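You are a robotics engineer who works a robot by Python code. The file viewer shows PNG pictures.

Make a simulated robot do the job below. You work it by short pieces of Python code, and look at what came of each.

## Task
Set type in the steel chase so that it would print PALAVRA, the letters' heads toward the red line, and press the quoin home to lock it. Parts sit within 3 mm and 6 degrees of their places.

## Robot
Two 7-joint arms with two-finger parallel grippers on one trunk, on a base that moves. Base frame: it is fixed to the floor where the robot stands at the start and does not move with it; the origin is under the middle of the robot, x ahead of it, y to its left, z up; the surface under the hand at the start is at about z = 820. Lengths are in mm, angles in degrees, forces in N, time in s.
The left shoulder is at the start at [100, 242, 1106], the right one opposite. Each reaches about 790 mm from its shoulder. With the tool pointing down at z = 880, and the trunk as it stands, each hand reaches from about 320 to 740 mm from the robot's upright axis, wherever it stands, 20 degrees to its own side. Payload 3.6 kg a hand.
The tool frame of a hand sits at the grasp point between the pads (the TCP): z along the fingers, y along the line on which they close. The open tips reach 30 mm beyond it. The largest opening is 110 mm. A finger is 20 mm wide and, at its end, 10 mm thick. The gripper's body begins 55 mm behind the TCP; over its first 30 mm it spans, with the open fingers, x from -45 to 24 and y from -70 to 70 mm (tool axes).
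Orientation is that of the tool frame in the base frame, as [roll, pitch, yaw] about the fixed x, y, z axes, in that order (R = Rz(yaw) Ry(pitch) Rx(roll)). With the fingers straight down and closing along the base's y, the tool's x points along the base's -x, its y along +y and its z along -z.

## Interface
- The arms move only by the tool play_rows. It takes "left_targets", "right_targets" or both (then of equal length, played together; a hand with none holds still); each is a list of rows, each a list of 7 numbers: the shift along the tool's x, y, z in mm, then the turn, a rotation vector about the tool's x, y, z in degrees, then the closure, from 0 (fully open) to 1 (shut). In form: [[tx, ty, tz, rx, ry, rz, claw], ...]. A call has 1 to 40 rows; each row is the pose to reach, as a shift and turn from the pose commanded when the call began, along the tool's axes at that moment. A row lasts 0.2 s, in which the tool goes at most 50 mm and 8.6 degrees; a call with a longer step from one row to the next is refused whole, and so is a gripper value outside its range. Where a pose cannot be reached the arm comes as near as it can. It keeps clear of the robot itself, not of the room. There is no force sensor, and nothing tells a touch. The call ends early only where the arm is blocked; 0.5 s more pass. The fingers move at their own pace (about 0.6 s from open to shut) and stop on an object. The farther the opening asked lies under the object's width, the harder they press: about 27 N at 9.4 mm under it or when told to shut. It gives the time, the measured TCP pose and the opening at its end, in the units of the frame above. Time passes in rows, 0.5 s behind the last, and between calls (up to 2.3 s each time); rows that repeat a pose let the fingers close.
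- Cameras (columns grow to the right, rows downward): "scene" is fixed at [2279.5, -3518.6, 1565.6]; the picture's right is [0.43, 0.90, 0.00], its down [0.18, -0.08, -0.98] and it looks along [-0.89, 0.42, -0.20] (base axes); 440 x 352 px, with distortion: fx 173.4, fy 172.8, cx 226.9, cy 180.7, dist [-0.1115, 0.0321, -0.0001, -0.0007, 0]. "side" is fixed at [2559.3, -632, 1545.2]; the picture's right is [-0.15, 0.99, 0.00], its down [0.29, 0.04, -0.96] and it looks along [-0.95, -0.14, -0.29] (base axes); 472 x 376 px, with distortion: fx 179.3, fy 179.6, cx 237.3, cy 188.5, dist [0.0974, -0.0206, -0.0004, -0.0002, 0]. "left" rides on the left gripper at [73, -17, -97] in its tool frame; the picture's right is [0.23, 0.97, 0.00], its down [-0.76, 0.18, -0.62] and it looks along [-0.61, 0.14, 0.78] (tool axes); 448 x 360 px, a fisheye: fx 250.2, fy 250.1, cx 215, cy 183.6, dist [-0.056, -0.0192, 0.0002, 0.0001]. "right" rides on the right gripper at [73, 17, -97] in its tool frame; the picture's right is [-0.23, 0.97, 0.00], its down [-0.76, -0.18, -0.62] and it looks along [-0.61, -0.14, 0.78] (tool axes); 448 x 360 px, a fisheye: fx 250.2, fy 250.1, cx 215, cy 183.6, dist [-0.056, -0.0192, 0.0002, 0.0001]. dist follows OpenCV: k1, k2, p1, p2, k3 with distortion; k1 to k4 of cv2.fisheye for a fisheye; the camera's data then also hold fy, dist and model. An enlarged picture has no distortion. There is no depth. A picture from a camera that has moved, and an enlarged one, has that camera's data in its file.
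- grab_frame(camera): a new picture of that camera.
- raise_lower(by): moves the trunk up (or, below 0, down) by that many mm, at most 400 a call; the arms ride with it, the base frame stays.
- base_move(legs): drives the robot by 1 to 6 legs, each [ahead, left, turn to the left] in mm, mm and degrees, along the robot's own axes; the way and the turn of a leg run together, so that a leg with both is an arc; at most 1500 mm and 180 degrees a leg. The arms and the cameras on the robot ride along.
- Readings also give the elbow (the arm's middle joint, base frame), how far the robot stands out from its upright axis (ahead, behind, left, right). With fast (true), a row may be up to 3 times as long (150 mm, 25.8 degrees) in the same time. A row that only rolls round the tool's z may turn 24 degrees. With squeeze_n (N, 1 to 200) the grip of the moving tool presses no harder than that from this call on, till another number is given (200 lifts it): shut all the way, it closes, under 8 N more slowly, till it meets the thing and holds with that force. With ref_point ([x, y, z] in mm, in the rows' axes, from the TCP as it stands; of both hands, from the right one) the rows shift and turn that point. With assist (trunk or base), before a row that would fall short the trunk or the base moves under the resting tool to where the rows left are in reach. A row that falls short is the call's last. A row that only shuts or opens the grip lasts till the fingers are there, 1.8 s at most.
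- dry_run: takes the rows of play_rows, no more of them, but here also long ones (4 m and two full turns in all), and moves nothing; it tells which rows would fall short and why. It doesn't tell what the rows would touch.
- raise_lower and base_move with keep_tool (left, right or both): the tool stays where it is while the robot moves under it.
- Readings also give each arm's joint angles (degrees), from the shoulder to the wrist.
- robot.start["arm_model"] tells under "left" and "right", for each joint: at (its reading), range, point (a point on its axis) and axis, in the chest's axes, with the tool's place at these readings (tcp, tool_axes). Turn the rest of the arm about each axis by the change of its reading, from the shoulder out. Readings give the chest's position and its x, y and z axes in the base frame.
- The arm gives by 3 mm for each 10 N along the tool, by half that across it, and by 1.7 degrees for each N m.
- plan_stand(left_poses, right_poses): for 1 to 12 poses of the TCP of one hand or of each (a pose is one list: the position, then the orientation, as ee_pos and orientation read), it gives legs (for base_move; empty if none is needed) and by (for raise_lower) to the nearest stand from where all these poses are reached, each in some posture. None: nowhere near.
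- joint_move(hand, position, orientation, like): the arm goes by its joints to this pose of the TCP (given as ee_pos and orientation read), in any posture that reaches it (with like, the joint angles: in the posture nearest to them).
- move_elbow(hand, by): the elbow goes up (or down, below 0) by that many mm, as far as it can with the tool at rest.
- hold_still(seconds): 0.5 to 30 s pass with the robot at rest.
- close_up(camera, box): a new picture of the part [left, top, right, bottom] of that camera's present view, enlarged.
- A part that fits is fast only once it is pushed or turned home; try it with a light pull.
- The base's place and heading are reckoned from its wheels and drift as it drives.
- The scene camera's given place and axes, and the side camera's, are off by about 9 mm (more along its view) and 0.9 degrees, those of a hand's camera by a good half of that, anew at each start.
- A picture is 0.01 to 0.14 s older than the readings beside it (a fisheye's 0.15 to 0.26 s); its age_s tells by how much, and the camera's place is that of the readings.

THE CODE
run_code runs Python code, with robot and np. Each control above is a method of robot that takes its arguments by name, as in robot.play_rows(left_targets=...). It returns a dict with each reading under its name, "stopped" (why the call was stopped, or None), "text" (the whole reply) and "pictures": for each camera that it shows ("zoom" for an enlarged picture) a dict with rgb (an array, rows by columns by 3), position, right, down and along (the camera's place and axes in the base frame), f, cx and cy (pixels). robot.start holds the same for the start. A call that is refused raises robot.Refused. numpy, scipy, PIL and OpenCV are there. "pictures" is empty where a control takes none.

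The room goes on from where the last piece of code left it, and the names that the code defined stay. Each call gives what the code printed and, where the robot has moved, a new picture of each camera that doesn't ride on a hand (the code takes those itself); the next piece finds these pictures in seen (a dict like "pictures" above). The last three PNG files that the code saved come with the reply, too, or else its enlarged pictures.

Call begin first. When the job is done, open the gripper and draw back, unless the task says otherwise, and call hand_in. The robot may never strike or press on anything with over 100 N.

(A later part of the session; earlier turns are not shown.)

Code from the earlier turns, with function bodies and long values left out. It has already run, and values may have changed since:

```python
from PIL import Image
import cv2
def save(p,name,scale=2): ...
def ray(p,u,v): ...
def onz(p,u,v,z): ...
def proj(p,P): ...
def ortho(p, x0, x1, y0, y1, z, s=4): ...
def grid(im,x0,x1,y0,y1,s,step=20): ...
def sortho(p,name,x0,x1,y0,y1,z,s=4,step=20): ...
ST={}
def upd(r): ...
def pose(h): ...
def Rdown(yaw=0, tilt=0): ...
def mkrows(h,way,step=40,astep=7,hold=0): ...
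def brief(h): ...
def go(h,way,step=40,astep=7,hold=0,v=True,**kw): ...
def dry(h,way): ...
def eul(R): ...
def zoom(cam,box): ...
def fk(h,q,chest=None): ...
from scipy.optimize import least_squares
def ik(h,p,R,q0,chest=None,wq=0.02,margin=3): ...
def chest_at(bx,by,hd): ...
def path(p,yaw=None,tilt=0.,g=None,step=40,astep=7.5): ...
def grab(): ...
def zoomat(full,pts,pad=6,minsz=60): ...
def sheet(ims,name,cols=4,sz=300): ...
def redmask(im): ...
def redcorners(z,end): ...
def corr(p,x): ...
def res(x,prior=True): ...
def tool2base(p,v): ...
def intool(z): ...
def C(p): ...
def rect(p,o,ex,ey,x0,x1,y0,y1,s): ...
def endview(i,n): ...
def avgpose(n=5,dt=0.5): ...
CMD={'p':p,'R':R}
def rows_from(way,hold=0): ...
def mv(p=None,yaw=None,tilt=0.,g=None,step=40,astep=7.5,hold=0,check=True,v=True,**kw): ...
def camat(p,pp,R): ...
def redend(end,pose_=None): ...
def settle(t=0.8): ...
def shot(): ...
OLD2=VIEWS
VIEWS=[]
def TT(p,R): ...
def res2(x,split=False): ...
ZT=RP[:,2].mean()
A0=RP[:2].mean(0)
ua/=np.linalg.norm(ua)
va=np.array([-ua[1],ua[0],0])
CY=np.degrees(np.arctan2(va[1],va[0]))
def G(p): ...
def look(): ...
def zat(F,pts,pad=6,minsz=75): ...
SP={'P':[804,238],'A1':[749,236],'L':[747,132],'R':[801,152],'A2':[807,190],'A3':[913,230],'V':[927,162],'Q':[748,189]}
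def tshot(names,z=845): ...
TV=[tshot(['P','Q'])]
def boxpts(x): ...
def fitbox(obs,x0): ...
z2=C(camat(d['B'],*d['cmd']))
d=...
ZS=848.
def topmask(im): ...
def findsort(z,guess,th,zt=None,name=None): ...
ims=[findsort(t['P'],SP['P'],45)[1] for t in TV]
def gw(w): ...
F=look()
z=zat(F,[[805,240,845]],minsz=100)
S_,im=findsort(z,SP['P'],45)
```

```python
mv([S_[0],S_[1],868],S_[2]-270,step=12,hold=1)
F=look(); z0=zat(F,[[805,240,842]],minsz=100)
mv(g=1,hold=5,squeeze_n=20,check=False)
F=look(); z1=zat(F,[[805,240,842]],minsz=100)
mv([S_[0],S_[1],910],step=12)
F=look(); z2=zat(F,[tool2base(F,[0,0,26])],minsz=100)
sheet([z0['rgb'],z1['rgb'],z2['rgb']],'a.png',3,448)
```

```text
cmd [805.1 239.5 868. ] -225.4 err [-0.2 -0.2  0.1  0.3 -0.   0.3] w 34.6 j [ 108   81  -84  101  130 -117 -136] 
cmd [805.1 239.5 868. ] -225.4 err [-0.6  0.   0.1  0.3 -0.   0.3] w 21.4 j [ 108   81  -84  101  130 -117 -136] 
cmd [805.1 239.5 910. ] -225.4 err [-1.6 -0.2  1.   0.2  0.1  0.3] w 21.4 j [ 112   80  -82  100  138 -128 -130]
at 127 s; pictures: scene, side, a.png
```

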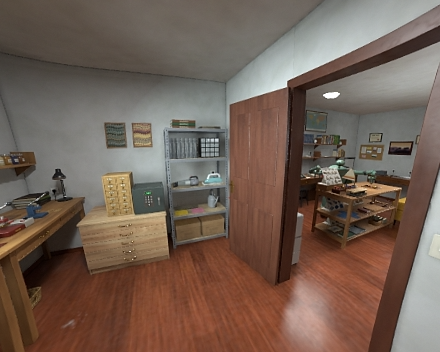

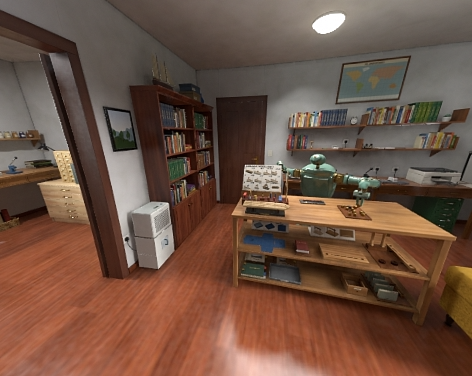

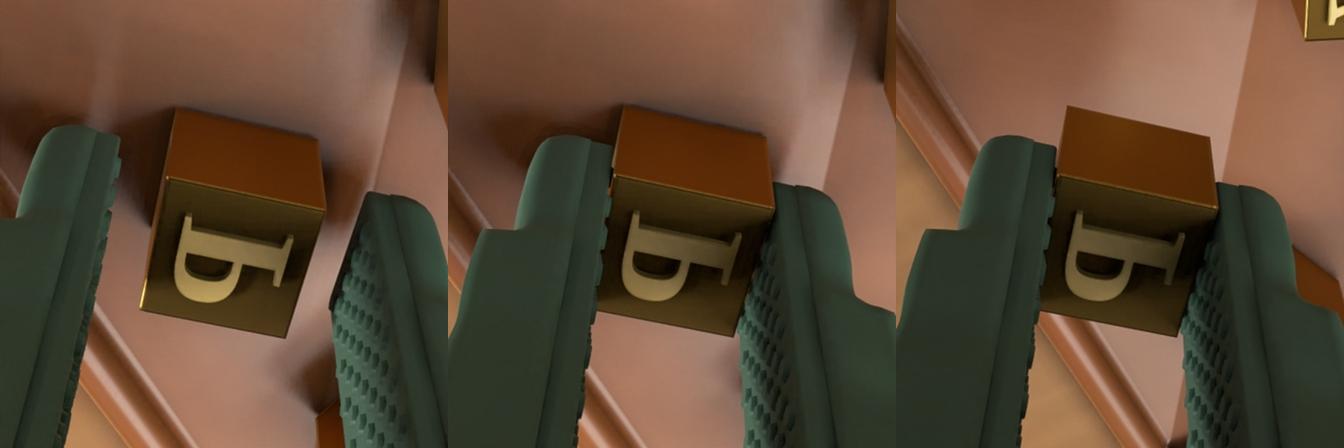

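```python
VC=17.35
def slotp(u,z,dv=0): 
    p=A0+u*ua+(VC+dv)*va; return np.array([p[0],p[1],z])
PY=CY-90
mv([780,200,930],-215)
mv(slotp(14,930),PY)
mv(slotp(14,890),PY,step=15)
F=look(); z=zat(F,[tool2base(F,[5,-3,34])],minsz=125); save(z,'z.png',2)
S1,im=findsort(z,CMD['p'][:2],180,zt=CMD['p'][2]-20); print(S1[:2]-CMD['p'][:2])
c=redcorners(z,'A'); print(np.mean([onz(z,*u,ZT) for u in c],0),A0)
sheet([im,rect(z,[A0[0],A0[1],ZT],-ua,va,-45,15,-10,50,8)],'a.png',2,480)
```

```text
cmd [780. 200. 930.] -215 err [-0.4 -0.4 -0.8  0.4  0.1  0.1] w 21.4 j [ 116   77  -83  106  144 -131 -108] 
cmd [639.2 -38.4 930. ] -91.7 err [ 0.2  0.5  0.  -0.1  0.1  0.2] w 21.4 j [ 136   39 -107  115  140  -99   40] 
cmd [639.2 -38.4 890. ] -91.7 err [-1.7  0.8  0.4 -0.1  0.   0. ] w 21.4 j [ 131   39 -108  117  133  -95   40] 
sort 639.14 -38.33 ang 179.1 size 22.5 22.7
[-0.08312378  0.04650116]
Traceback (most recent call last):
  File "code31", line 11, in <module>
    c=redcorners(z,'A'); print(np.mean([onz(z,*u,ZT) for u in c],0),A0)
                                                              ^
TypeError: 'NoneType' object is not iterable
at 134 s; pictures: scene, side, z.png
```

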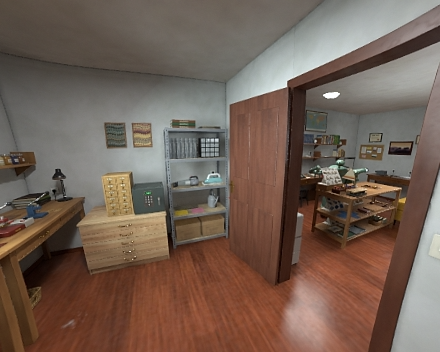

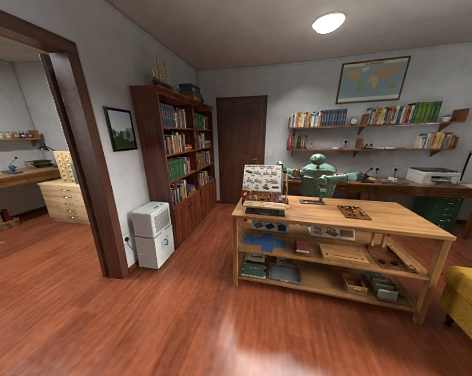

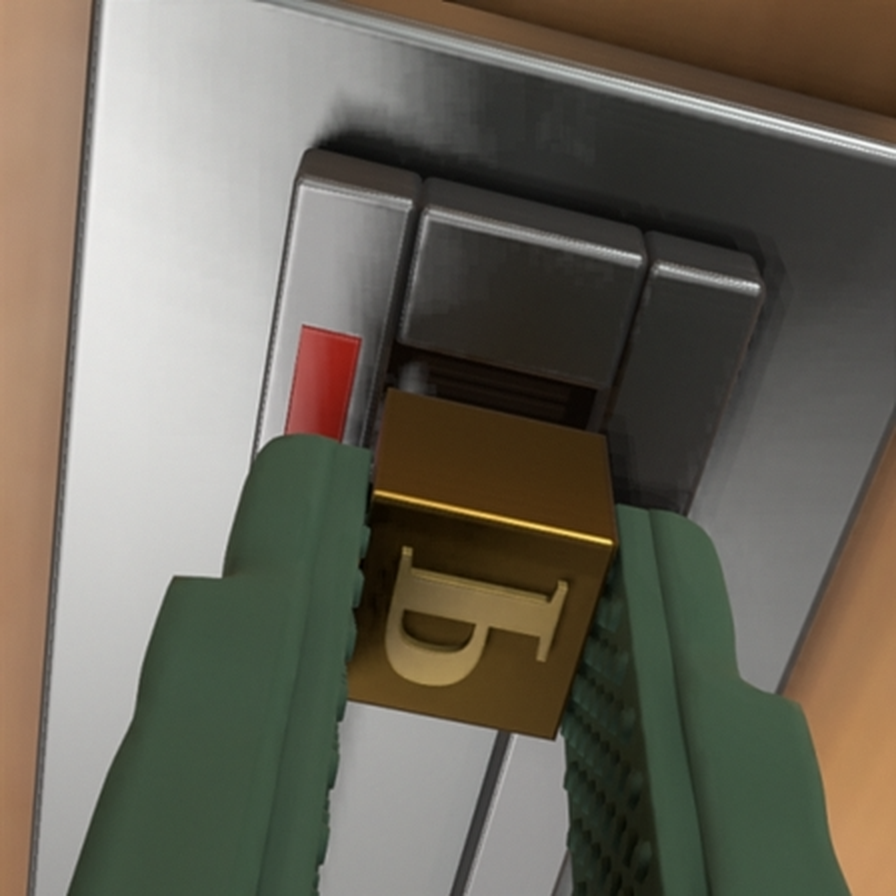

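```python
def slotview(z,uc,zl,s=10,lines=True,half=25):
    im=rect(z,[A0[0],A0[1],zl],-ua,va,-uc-half,-uc+half,-8,42,s)
    if lines:
        ov=im.copy()
        for v,col in((-3,(0,255,0)),(3,(0,255,0)),(6,(0,255,255)),(28.7,(0,255,255))):
            r=int(round((v+8)*s-.5)); cv2.line(ov,(0,r),(im.shape[1],r),col,1)
        for u in(0,186):
            c=int(round((-u+uc+half)*s-.5)); cv2.line(ov,(c,0),(c,im.shape[0]),(0,255,255),1)
        im=cv2.addWeighted(im,.55,ov,.45,0)
    return im
def bright(z,g=0.65):
    q=dict(z); q['rgb']=np.clip((np.asarray(z['rgb'])/255.)**g*255,0,255).astype(np.uint8); return q
def redfit(z):
    # offset of the red line's long edges from the model, by u
    s=10; im=rect(z,[A0[0],A0[1],ZT],ua,va,-8,194,-10,10,s); m=redmask(im); out=[]
    for c in range(0,m.shape[1],5):
        r=np.nonzero(m[25:,c])[0]+25
        if 52<len(r)<68 and r.max()-r.min()<68: out.append((c/s-8,(r.mean()+.5)/s-10))
    if len(out)<4: return None
    out=np.array(out); return out[:,0].min().round(1),out[:,0].max().round(1),np.median(out[:,1]).round(2)
print(redfit(z))
sheet([slotview(bright(z),5,ZT),slotview(bright(z),5,CMD['p'][2]-42)],'a.png',2,500)
```

```text
(np.float64(1.0), np.float64(11.0), np.float64(-0.2))
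at 134 s; pictures: a.png
```

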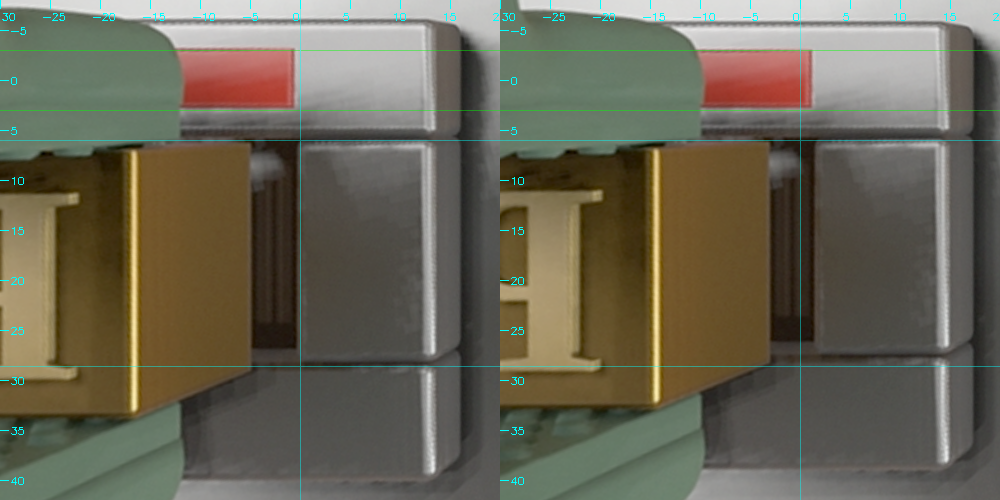

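```python
def insp(uc,name='a.png',extra=None):
    F=look(); z=zat(F,[tool2base(F,[5,-3,34])],minsz=125); zb=bright(z)
    pm,Rm=pose('left')
    print('red',redfit(z),'meas-cmd',(pm-CMD['p']).round(1),'w',ST['left_width'])
    ims=[zb['rgb'],slotview(zb,uc,ZT),slotview(zb,uc,CMD['p'][2]-20)]
    sheet(ims,name,3,500); return z
mv(slotp(14,887.5,-0.3),step=3)
mv(slotp(14,883,-0.3),step=1.5)
z=insp(10)
```

```text
cmd [638.9 -38.4 887.5] -91.7 err [ 1.1 -0.   1.   0.   0.1  0.1] w 21.4 j [ 130   39 -108  117  133  -95   41] 
cmd [638.9 -38.4 883. ] -91.7 err [-0.5  0.2  0.5 -0.1 -0.1  0. ] w 21.4 j [ 130   39 -108  117  132  -94   41] 
red (np.float64(0.5), np.float64(6.0), np.float64(-0.15)) meas-cmd [-0.6  0.3  0.4] w 21.4
at 136 s; pictures: scene, side, a.png
```

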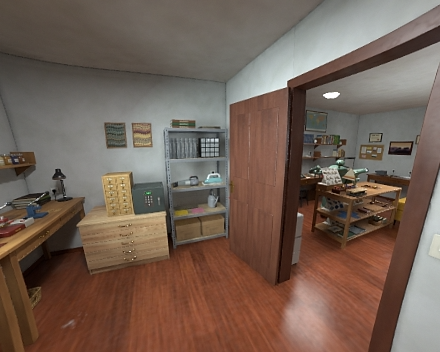

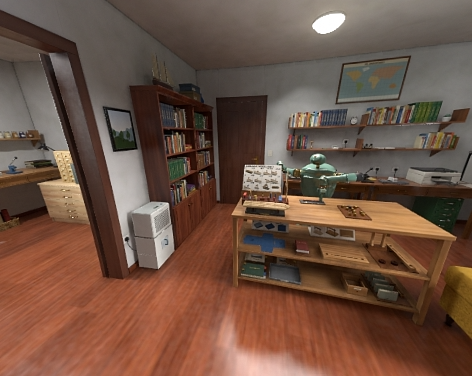

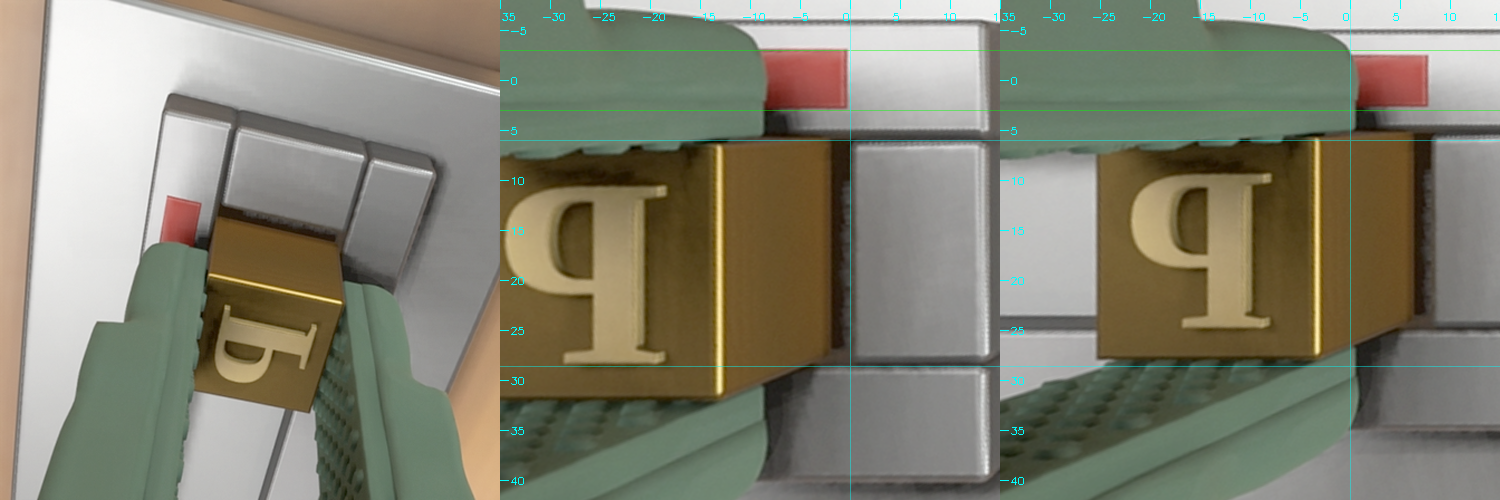

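```python
mv(slotp(14,877.6,-0.3),step=2)
mv(slotp(11.0,877.6,-0.3),step=1)
mv(slotp(11.0,876.5,-0.3),step=1)
z=insp(10)
```

```text
cmd [638.9 -38.4 877.6] -91.7 err [-0.5  0.2  0.3 -0.1 -0.1  0. ] w 21.4 j [ 129   39 -108  117  131  -94   41] 
cmd [639.  -35.4 877.6] -91.7 err [-1.  -0.9 -0.1 -0.1 -0.1  0. ] w 21.4 j [ 129   40 -108  118  131  -94   41] 
cmd [639.  -35.4 876.5] -91.7 err [-0.2 -0.4  0.8 -0.1 -0.1  0. ] w 21.4 j [ 129   40 -108  118  130  -94   41] 
red None meas-cmd [-0.2 -0.4  0.8] w 21.4
at 139 s; pictures: scene, side, a.png
```

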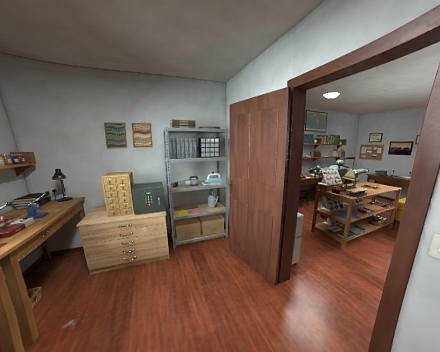

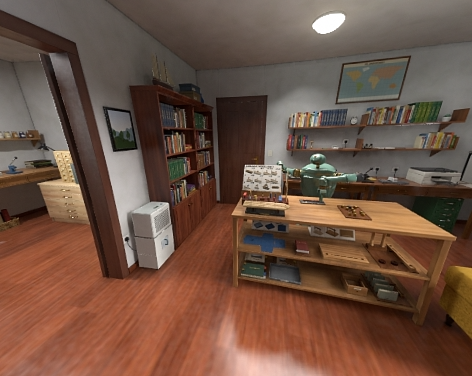

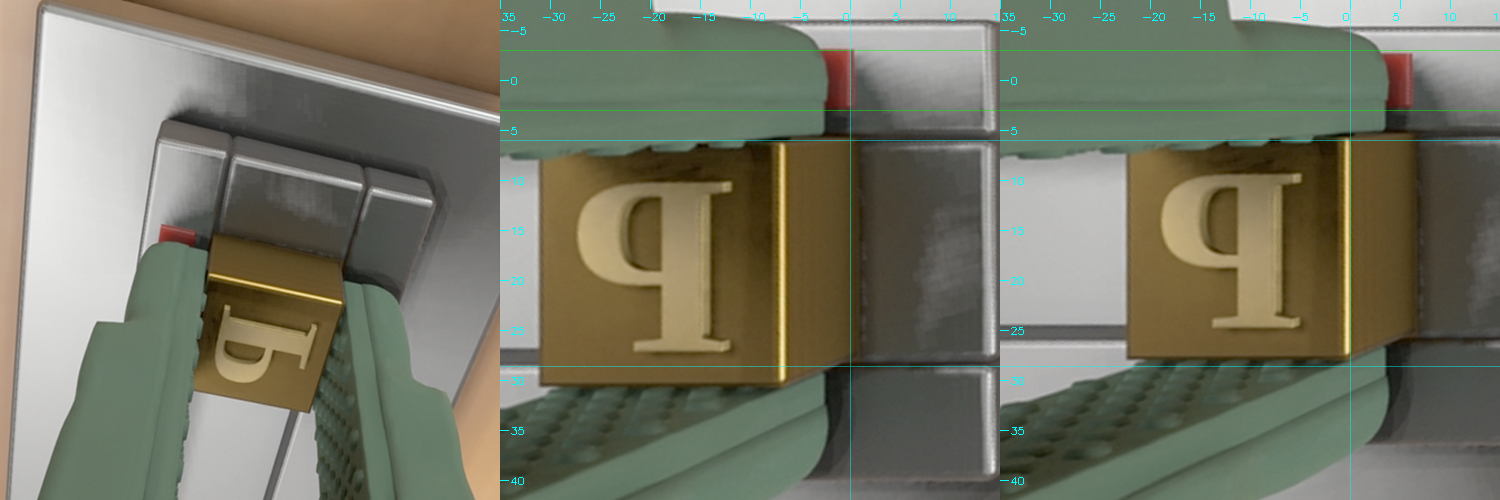

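```python
def release():
    mv(g=gw(32),hold=3,check=False,v=False)
    mv(CMD['p']+[0,0,25],step=8,v=False)
def checkplaced(u,name='a.png'):
    F=look(); z=zat(F,[slotp(u,850)],minsz=125); zb=bright(z)
    print('red',redfit(z))
    sheet([zb['rgb'],slotview(zb,u,ZT),slotview(zb,u,ZT+13)],name,3,500); return z
release(); z=checkplaced(11)
HD={'A1':17,'L':139,'R':145,'A2':241,'V':143,'A3':30,'P':45}
def hover(n,w=34,yaw=None):
    yaw=HD[n]-270 if yaw is None else yaw
    mv([CMD['p'][0],CMD['p'][1],930],v=False)
    mv(SP[n]+[930],yaw,g=gw(w),v=False)
    mv(SP[n]+[897])
    F=look(); z=zat(F,[SP[n]+[845]],minsz=110); S_,im=findsort(z,SP[n],HD[n]); sheet([z['rgb'],im],'b.png',2,480); return S_
S_=hover('A1')
```

```text
red (np.float64(0.5), np.float64(14.0), np.float64(-0.3))
cmd [749. 236. 897.] -253 err [-0.5  0.5  0.1  0.1  0.1 -0.1] w 33.4 j [ 105   87  -76  115  138 -124 -152] 
sort 750.94 237.45 ang 19.6 size 21.9 22.0
at 149 s; pictures: scene, side, a.png, b.png
```

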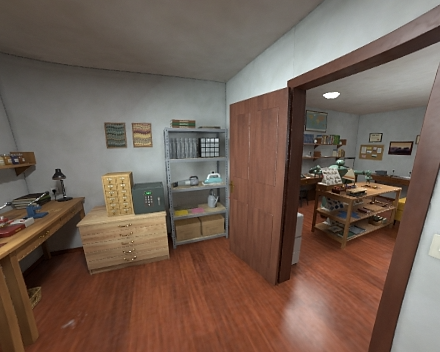

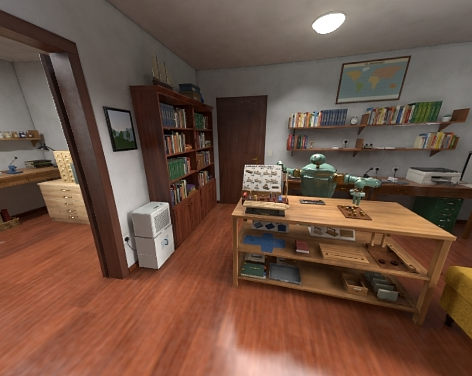

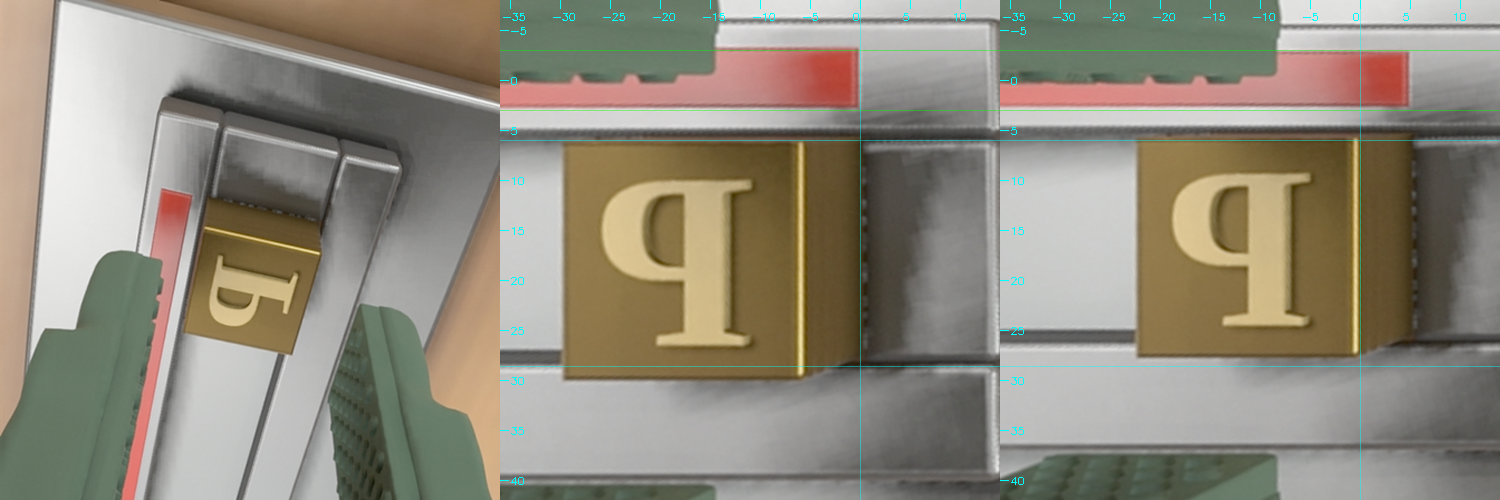

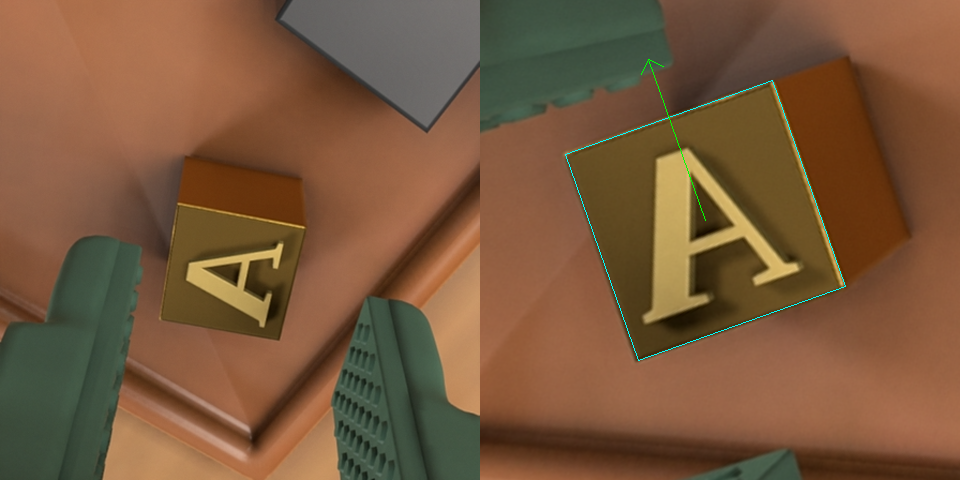

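```python
def pick(S_,yaw=None,zg=868):
    yaw=S_[2]-270 if yaw is None else yaw
    mv([S_[0],S_[1],890],yaw,step=12,v=False)
    mv([S_[0],S_[1],zg],step=10,hold=1,v=False)
    mv(g=1,hold=5,squeeze_n=20,check=False)
    assert 19<ST['left_width']<24
    mv([S_[0],S_[1],zg+20],step=10,v=False)
    mv([S_[0],S_[1],930],step=25,v=False)
def approach(u,dv=-0.3):
    mv(slotp(u+3,930,dv),PY,v=False)
    mv(slotp(u+3,906,dv),step=15,v=False)
    F=look(); z=zat(F,[tool2base(F,[12,-3,40])],minsz=150); rf=redfit(z); print('red high',rf)
    S1,_=findsort(z,slotp(u-22,0)[:2],178.3,zt=ZT+13); un=(np.r_[S1[:2],ZT]-A0)@ua; print('neighbour u',round(un,2),'v',round((np.r_[S1[:2],ZT]-A0)@va,2))
    save(z,'z.png',1.5)
    assert rf is not None and abs(rf[2])<1.5 and abs(un-(u-22))<1.5
    mv(slotp(u+3,889,dv),step=6,v=False)
    return insp(u-4)
pick(S_); z=approach(33.3)
```

```text
cmd [750.9 237.4 868. ] -250.4 err [-0.   0.9 -0.2  0.1  0.  -0.2] w 21.3 j [ 101   88  -78  115  131 -116 -154] 
red high (np.float64(0.0), np.float64(41.0), np.float64(-0.3))
sort 639.26 -34.04 ang 178.6 size 23.5 22.5
neighbour u 9.67 v 17.26
Traceback (most recent call last):
  File "code36", line 19, in <module>
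    pick(S_); z=approach(33.3)
                ~~~~~~~~^^^^^^
  File "code36", line 16, in approach
    assert rf is not None and abs(rf[2])<1.5 and abs(un-(u-22))<1.5
           ^^^^^^^^^^^^^^^^^^^^^^^^^^^^^^^^^^^^^^^^^^^^^^^^^^^^^^^^
AssertionError
at 161 s; pictures: scene, side, z.png
```

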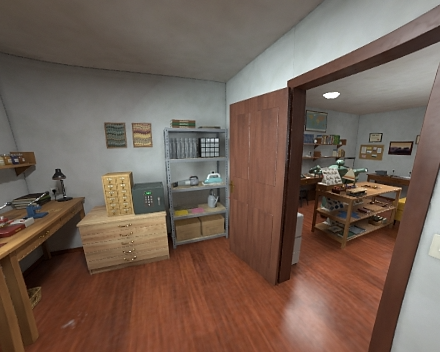

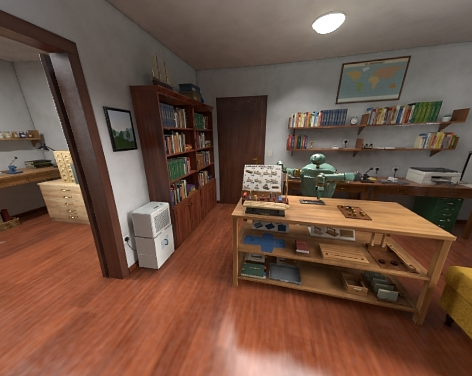

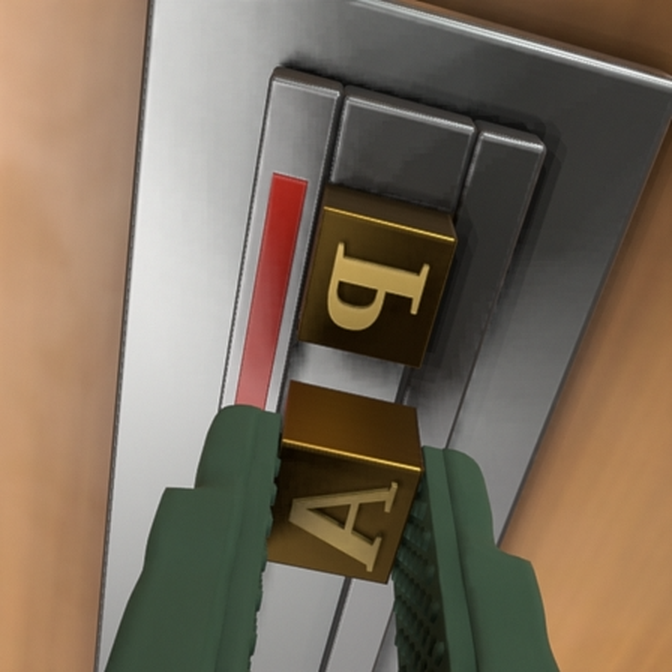

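```python
def freeedge(z,ue):
    s=10; im=rect(z,[A0[0],A0[1],ZT+13],ua,va,ue-8,ue+6,7,28,s); m=topmask(im)[40:190].mean(0)>0.5
    k=np.nonzero(m[40:-1]&~m[41:])[0]
    return None if len(k)==0 else ue-8+(k[0]+41)/s
def approach(u,dv=-0.3,skip=False):
    if not skip:
        mv(slotp(u+3,930,dv),PY,v=False)
        mv(slotp(u+3,906,dv),step=15,v=False)
    F=look(); z=zat(F,[tool2base(F,[12,-3,40])],minsz=150); rf=redfit(z); ue=freeedge(z,u-11); print('red high',rf,'free edge',ue)
    save(z,'z.png',1.2)
    assert rf is not None and abs(rf[2])<1.5 and ue is not None and abs(ue-(u-11))<1.5
    mv(slotp(u+3,889,dv),step=6,v=False)
    return insp(u-4)
z=approach(33.3,skip=True)
```

```text
red high (np.float64(0.0), np.float64(41.0), np.float64(-0.3)) free edge None
Traceback (most recent call last):
  File "code37", line 15, in <module>
    z=approach(33.3,skip=True)
  File "code37", line 12, in approach
    assert rf is not None and abs(rf[2])<1.5 and ue is not None and abs(ue-(u-11))<1.5
           ^^^^^^^^^^^^^^^^^^^^^^^^^^^^^^^^^^^^^^^^^^^^^^^^^^^^^^^^^^^^^^^^^^^^^^^^^^^
AssertionError
at 161 s; pictures: scene, side, z.png
```

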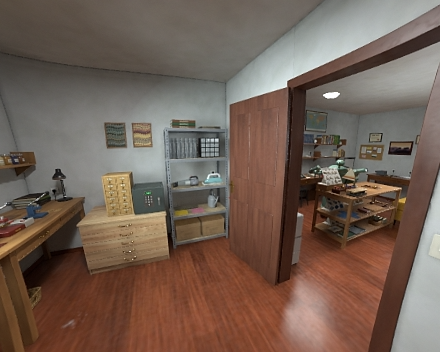

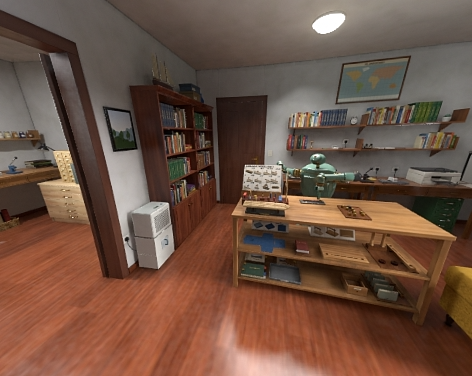

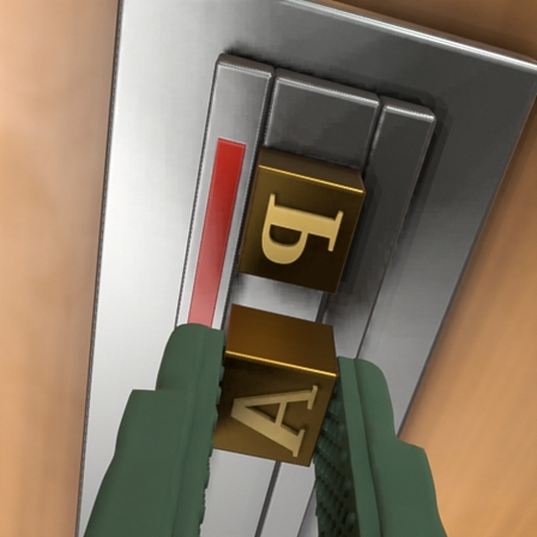

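```python
def freeedge(z,ue):
    s=10; im=rect(z,[A0[0],A0[1],ZT+13],ua,va,ue-8,ue+6,7,28,s).astype(float)
    sat=np.median((im[...,0]-im[...,2])[40:190]/(im[40:190,:,0]+8),0); m=sat>0.3
    k=np.nonzero(m[40:-1]&~m[41:])[0]
    return None if len(k)==0 else round(ue-8+(k[0]+41)/s,2)
z=approach(33.3,skip=True)
```

```text
red high (np.float64(0.0), np.float64(41.0), np.float64(-0.3)) free edge 21.6
red (np.float64(0.5), np.float64(32.5), np.float64(-0.4)) meas-cmd [ 0.2 -0.6 -0.2] w 21.3
at 164 s; pictures: scene, side, z.png, a.png
```

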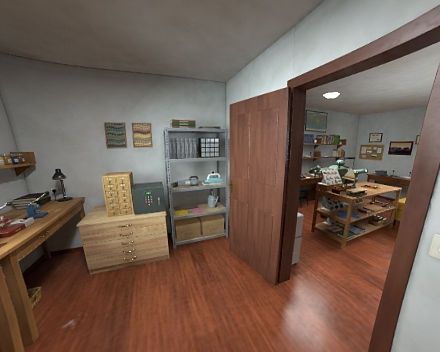

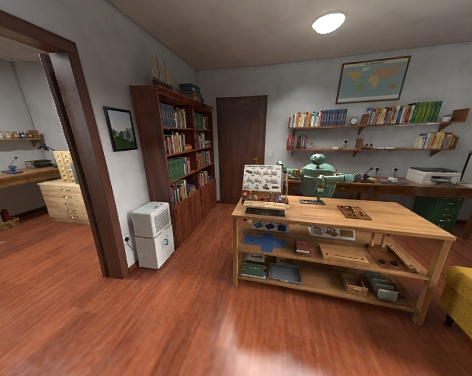

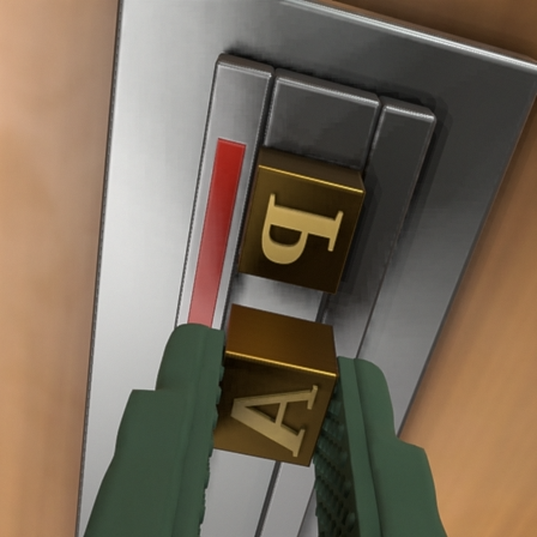

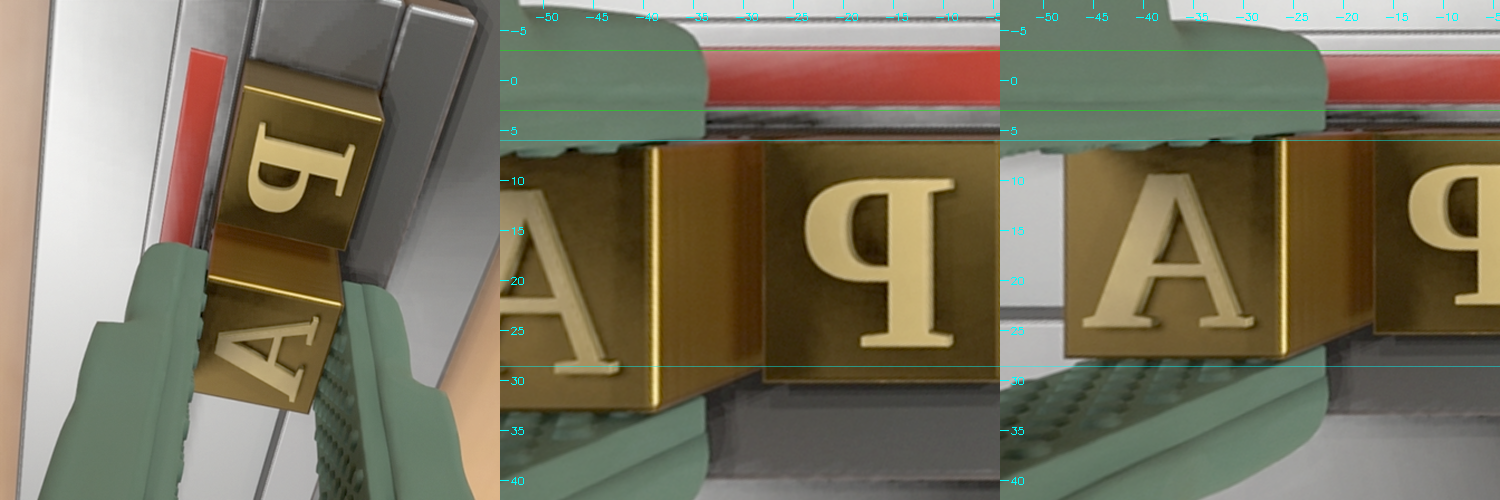

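```python
def gray(im): return cv2.cvtColor(np.asarray(im).astype(np.uint8),cv2.COLOR_RGB2GRAY).astype(np.float32)
def shift(a,b,m=40):
    a=gray(a); b=gray(b); a=a-cv2.GaussianBlur(a,(0,0),12); b=b-cv2.GaussianBlur(b,(0,0),12)
    r=cv2.matchTemplate(b,a[m:-m,m:-m],cv2.TM_CCOEFF_NORMED); _,mx,_,l=cv2.minMaxLoc(r); return np.array([(l[0]-m)/10,(l[1]-m)/10,round(mx,2)])
def patches(z,u):
    nb=rect(z,[A0[0],A0[1],ZT+14],ua,va,u-22-12,u-22+12,5,29,10)
    p,R=z['tool']; hd=rect(z,p+R.apply([0,0,19]),R.apply([-1,0,0]),R.apply([0,1,0]),-12,12,-12,12,10)
    return nb,hd
def lower(u,z0,dv,uend=None):
    n0,h0=patches(z0,u); uend=u-0.3 if uend is None else uend
    mv(slotp(u+3,887.5,dv),step=2,v=False)
    for zz in(883,877.6):
        mv(slotp(u+3,zz,dv),step=1.5,v=False); z=insp(u-4); n1,h1=patches(z,u); a,b=shift(n0,n1),shift(h0,h1); print(zz,'neighbour',a,'held',b)
        assert abs(a[:2]).max()<0.85 and abs(b[:2]).max()<0.55
    mv(slotp(uend,877.6,dv),step=1,v=False); mv(slotp(uend,876.7,dv),step=1,v=False)
    z=insp(u-4); n1,h1=patches(z,u); print('end neighbour',shift(n0,n1),'held',shift(h0,h1)); return z
z1=lower(33.3,z,-0.45)
```

```text
red (np.float64(1.0), np.float64(21.5), np.float64(-0.45)) meas-cmd [-0.   0.4  0.2] w 21.3
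883 neighbour [0.7  0.1  0.98] held [0.   0.   0.99]
red (np.float64(0.5), np.float64(23.0), np.float64(-0.8)) meas-cmd [-0.2  0.4  0.2] w 21.3
877.6 neighbour [ 0.   -0.3   0.98] held [0.   0.   0.99]
red (np.float64(0.0), np.float64(19.5), np.float64(-0.5)) meas-cmd [-0.7  0.1  0.9] w 21.3
end neighbour [-0.5  -0.1   0.99] held [0. 0. 1.]
at 170 s; pictures: scene, side, a.png
```

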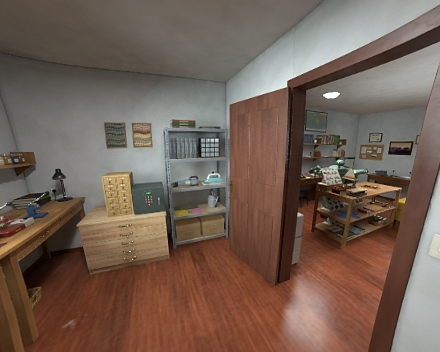

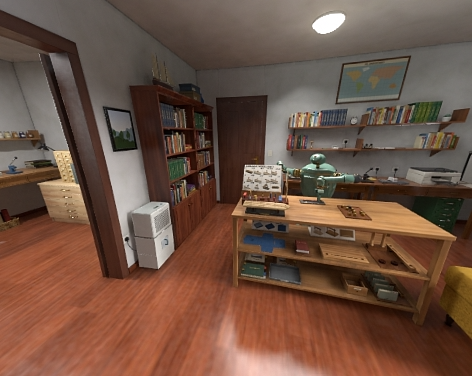

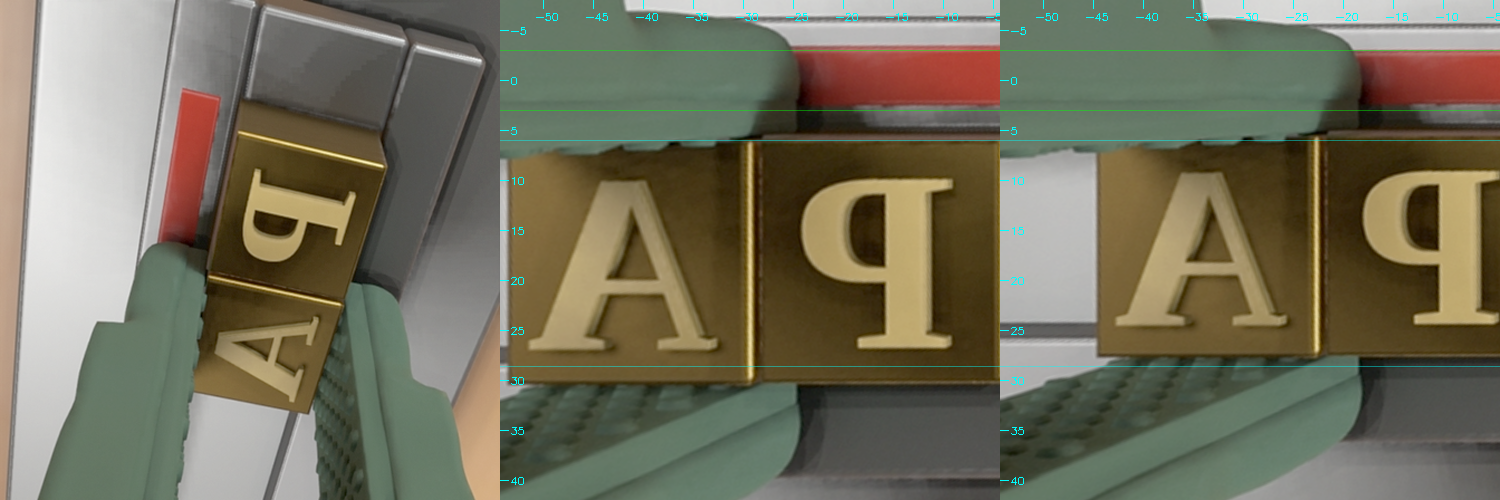

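```python
mv(slotp(32.4,876.4,-0.45),step=1); z2=insp(29)
print(shift(patches(z1,33.3)[0],patches(z2,33.3)[0]),shift(patches(z1,33.3)[1],patches(z2,33.3)[1]))
```

```text
cmd [638.2 -56.8 876.4] -91.7 err [-0.4 -0.1  0.6 -0.1 -0.1 -0.1] w 21.3 j [ 125   36 -104  114  130  -98   43] 
red (np.float64(0.0), np.float64(17.5), np.float64(-0.42)) meas-cmd [-0.4 -0.1  0.5] w 21.3
[0.1  0.1  0.99] [0.   0.   0.99]
at 172 s; pictures: scene, side, a.png
```

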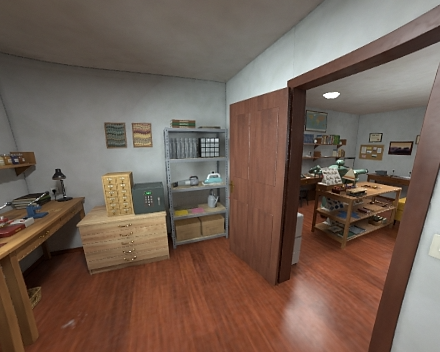

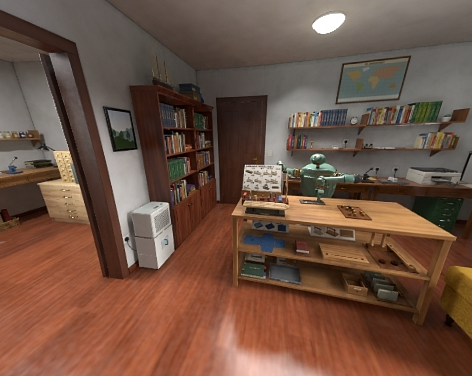

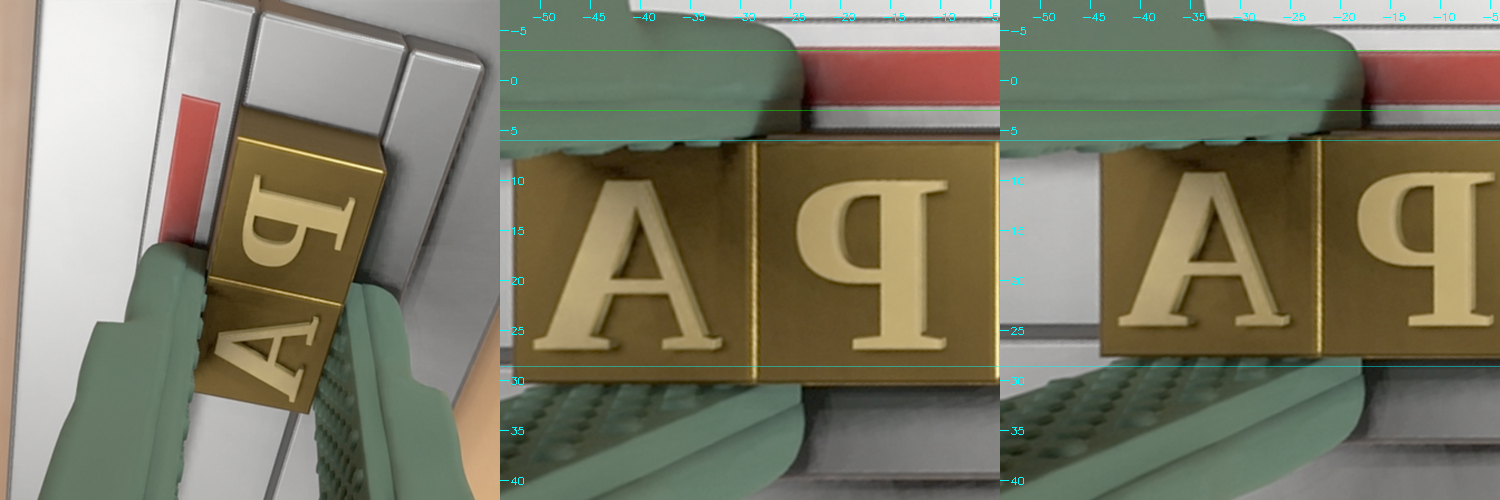

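```python
release(); z=checkplaced(33,'c.png'); print(freeedge(z,44))
S_=hover('L')
```

```text
red (np.float64(0.0), np.float64(35.5), np.float64(-0.5))
44.0
cmd [747. 132. 897.] -131 err [ 0.   0.9  0.3  0.2 -0.3 -0. ] w 34.3 j [ 120   70  -94  113  135 -117  -19] 
sort 745.29 132.54 ang 126.5 size 21.9 21.8
at 178 s; pictures: scene, side, c.png, b.png
```

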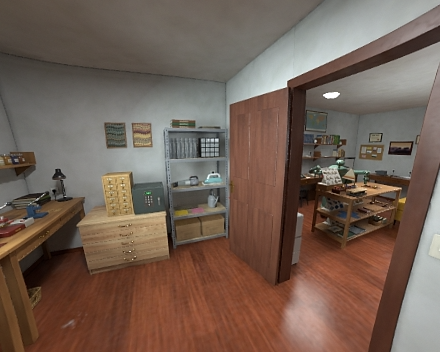

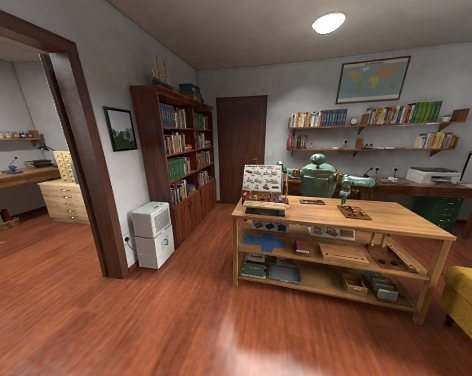

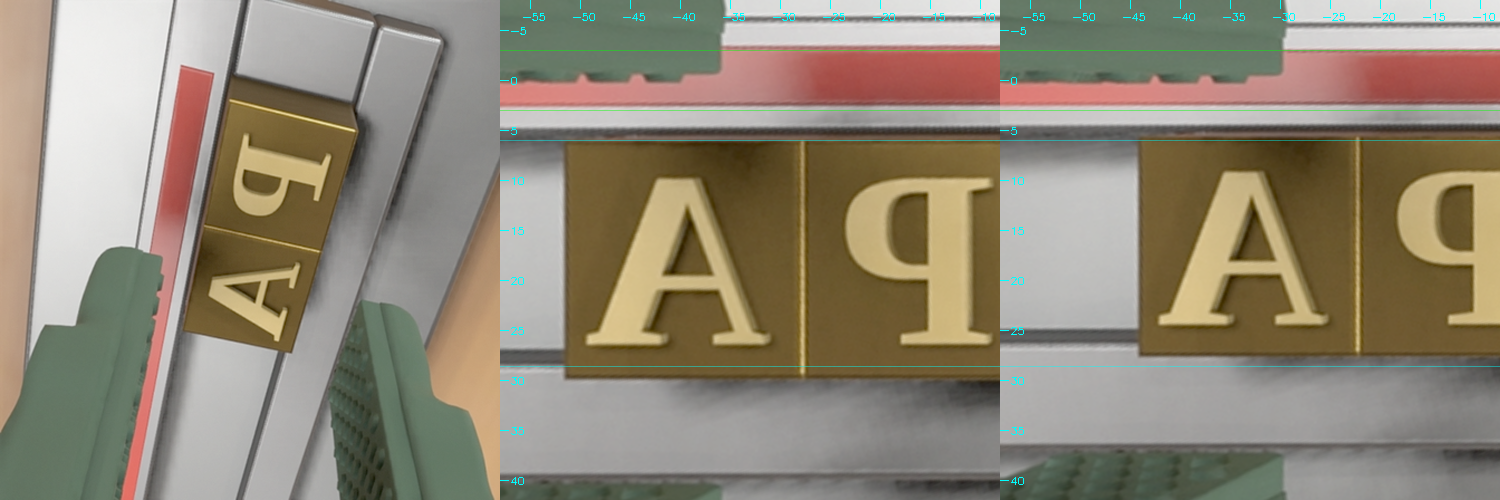

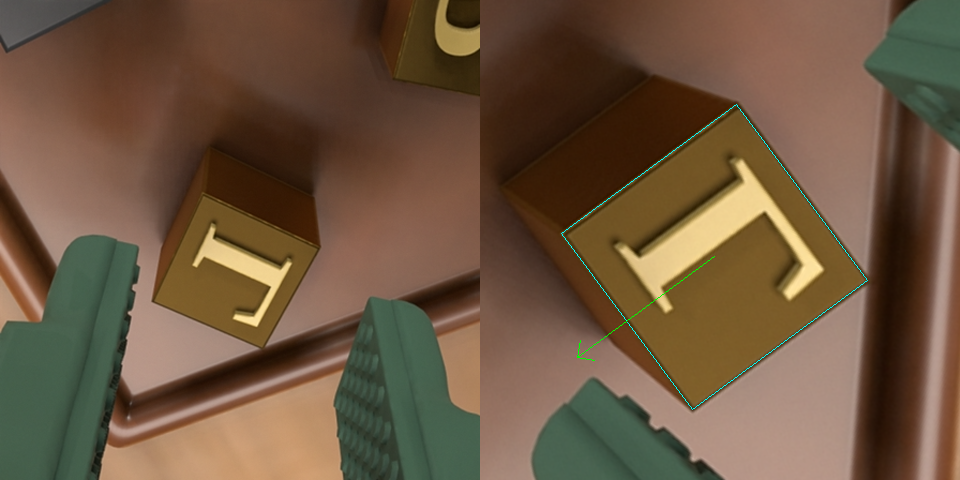

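```python
mv(g=gw(30),check=False,v=False)
pick(S_); z=approach(55.0,-0.5)
```

```text
cmd [745.3 132.5 868. ] -143.5 err [-1.1  0.4 -0.1  0.3 -0.2  0. ] w 21.6 j [ 113   71  -92  114  130 -113  -33] 
red high (np.float64(0.0), np.float64(62.5), np.float64(-0.6)) free edge 43.8
red (np.float64(15.0), np.float64(54.5), np.float64(-0.85)) meas-cmd [ 0.7 -0.8  0. ] w 21.6
at 189 s; pictures: scene, side, z.png, a.png
```

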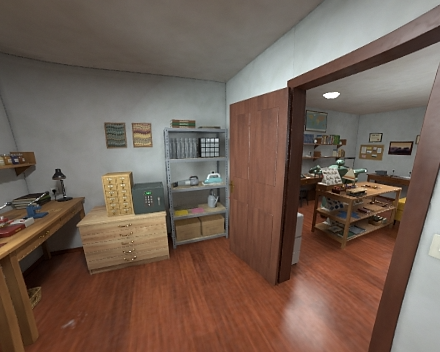

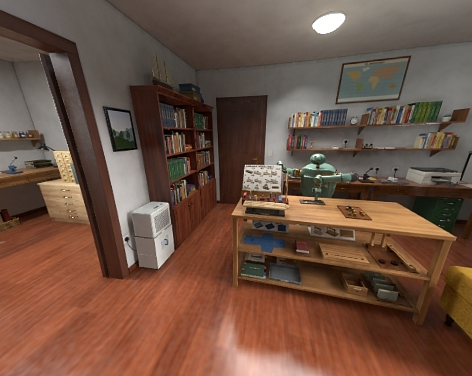

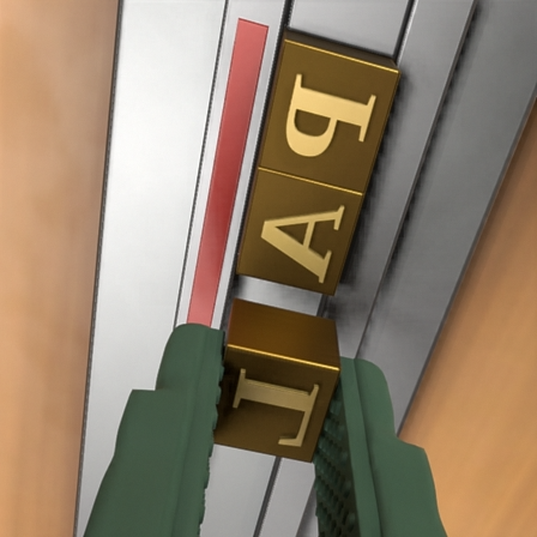

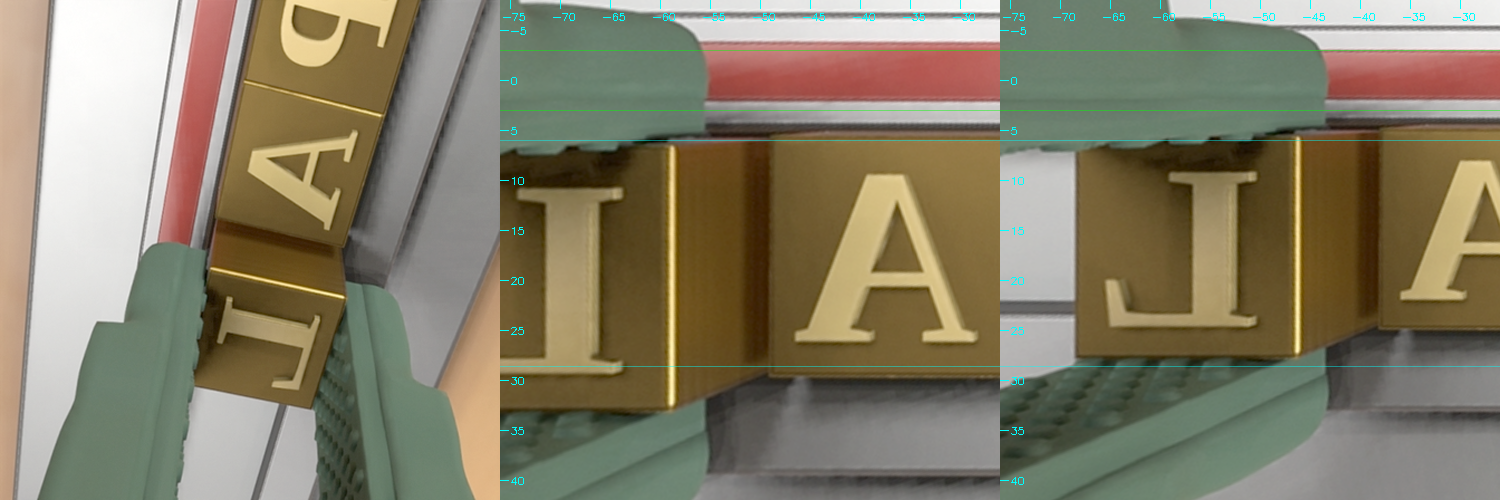

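```python
z1=lower(55.5,z,-0.9,uend=55.6)
```

```text
red (np.float64(14.0), np.float64(46.0), np.float64(-0.7)) meas-cmd [-0.8  0.1  0.8] w 21.6
883 neighbour [0.8  0.3  0.99] held [0. 0. 1.]
red (np.float64(13.0), np.float64(45.0), np.float64(-0.7)) meas-cmd [-0.4 -1.   0.3] w 21.6
877.6 neighbour [0.9  0.2  0.99] held [0. 0. 1.]
Traceback (most recent call last):
  File "code43", line 2, in <module>
    z1=lower(55.5,z,-0.9,uend=55.6)
  File "code39", line 15, in lower
    assert abs(a[:2]).max()<0.85 and abs(b[:2]).max()<0.55
           ^^^^^^^^^^^^^^^^^^^^^^^^^^^^^^^^^^^^^^^^^^^^^^^
AssertionError
at 193 s; pictures: scene, side, a.png
```

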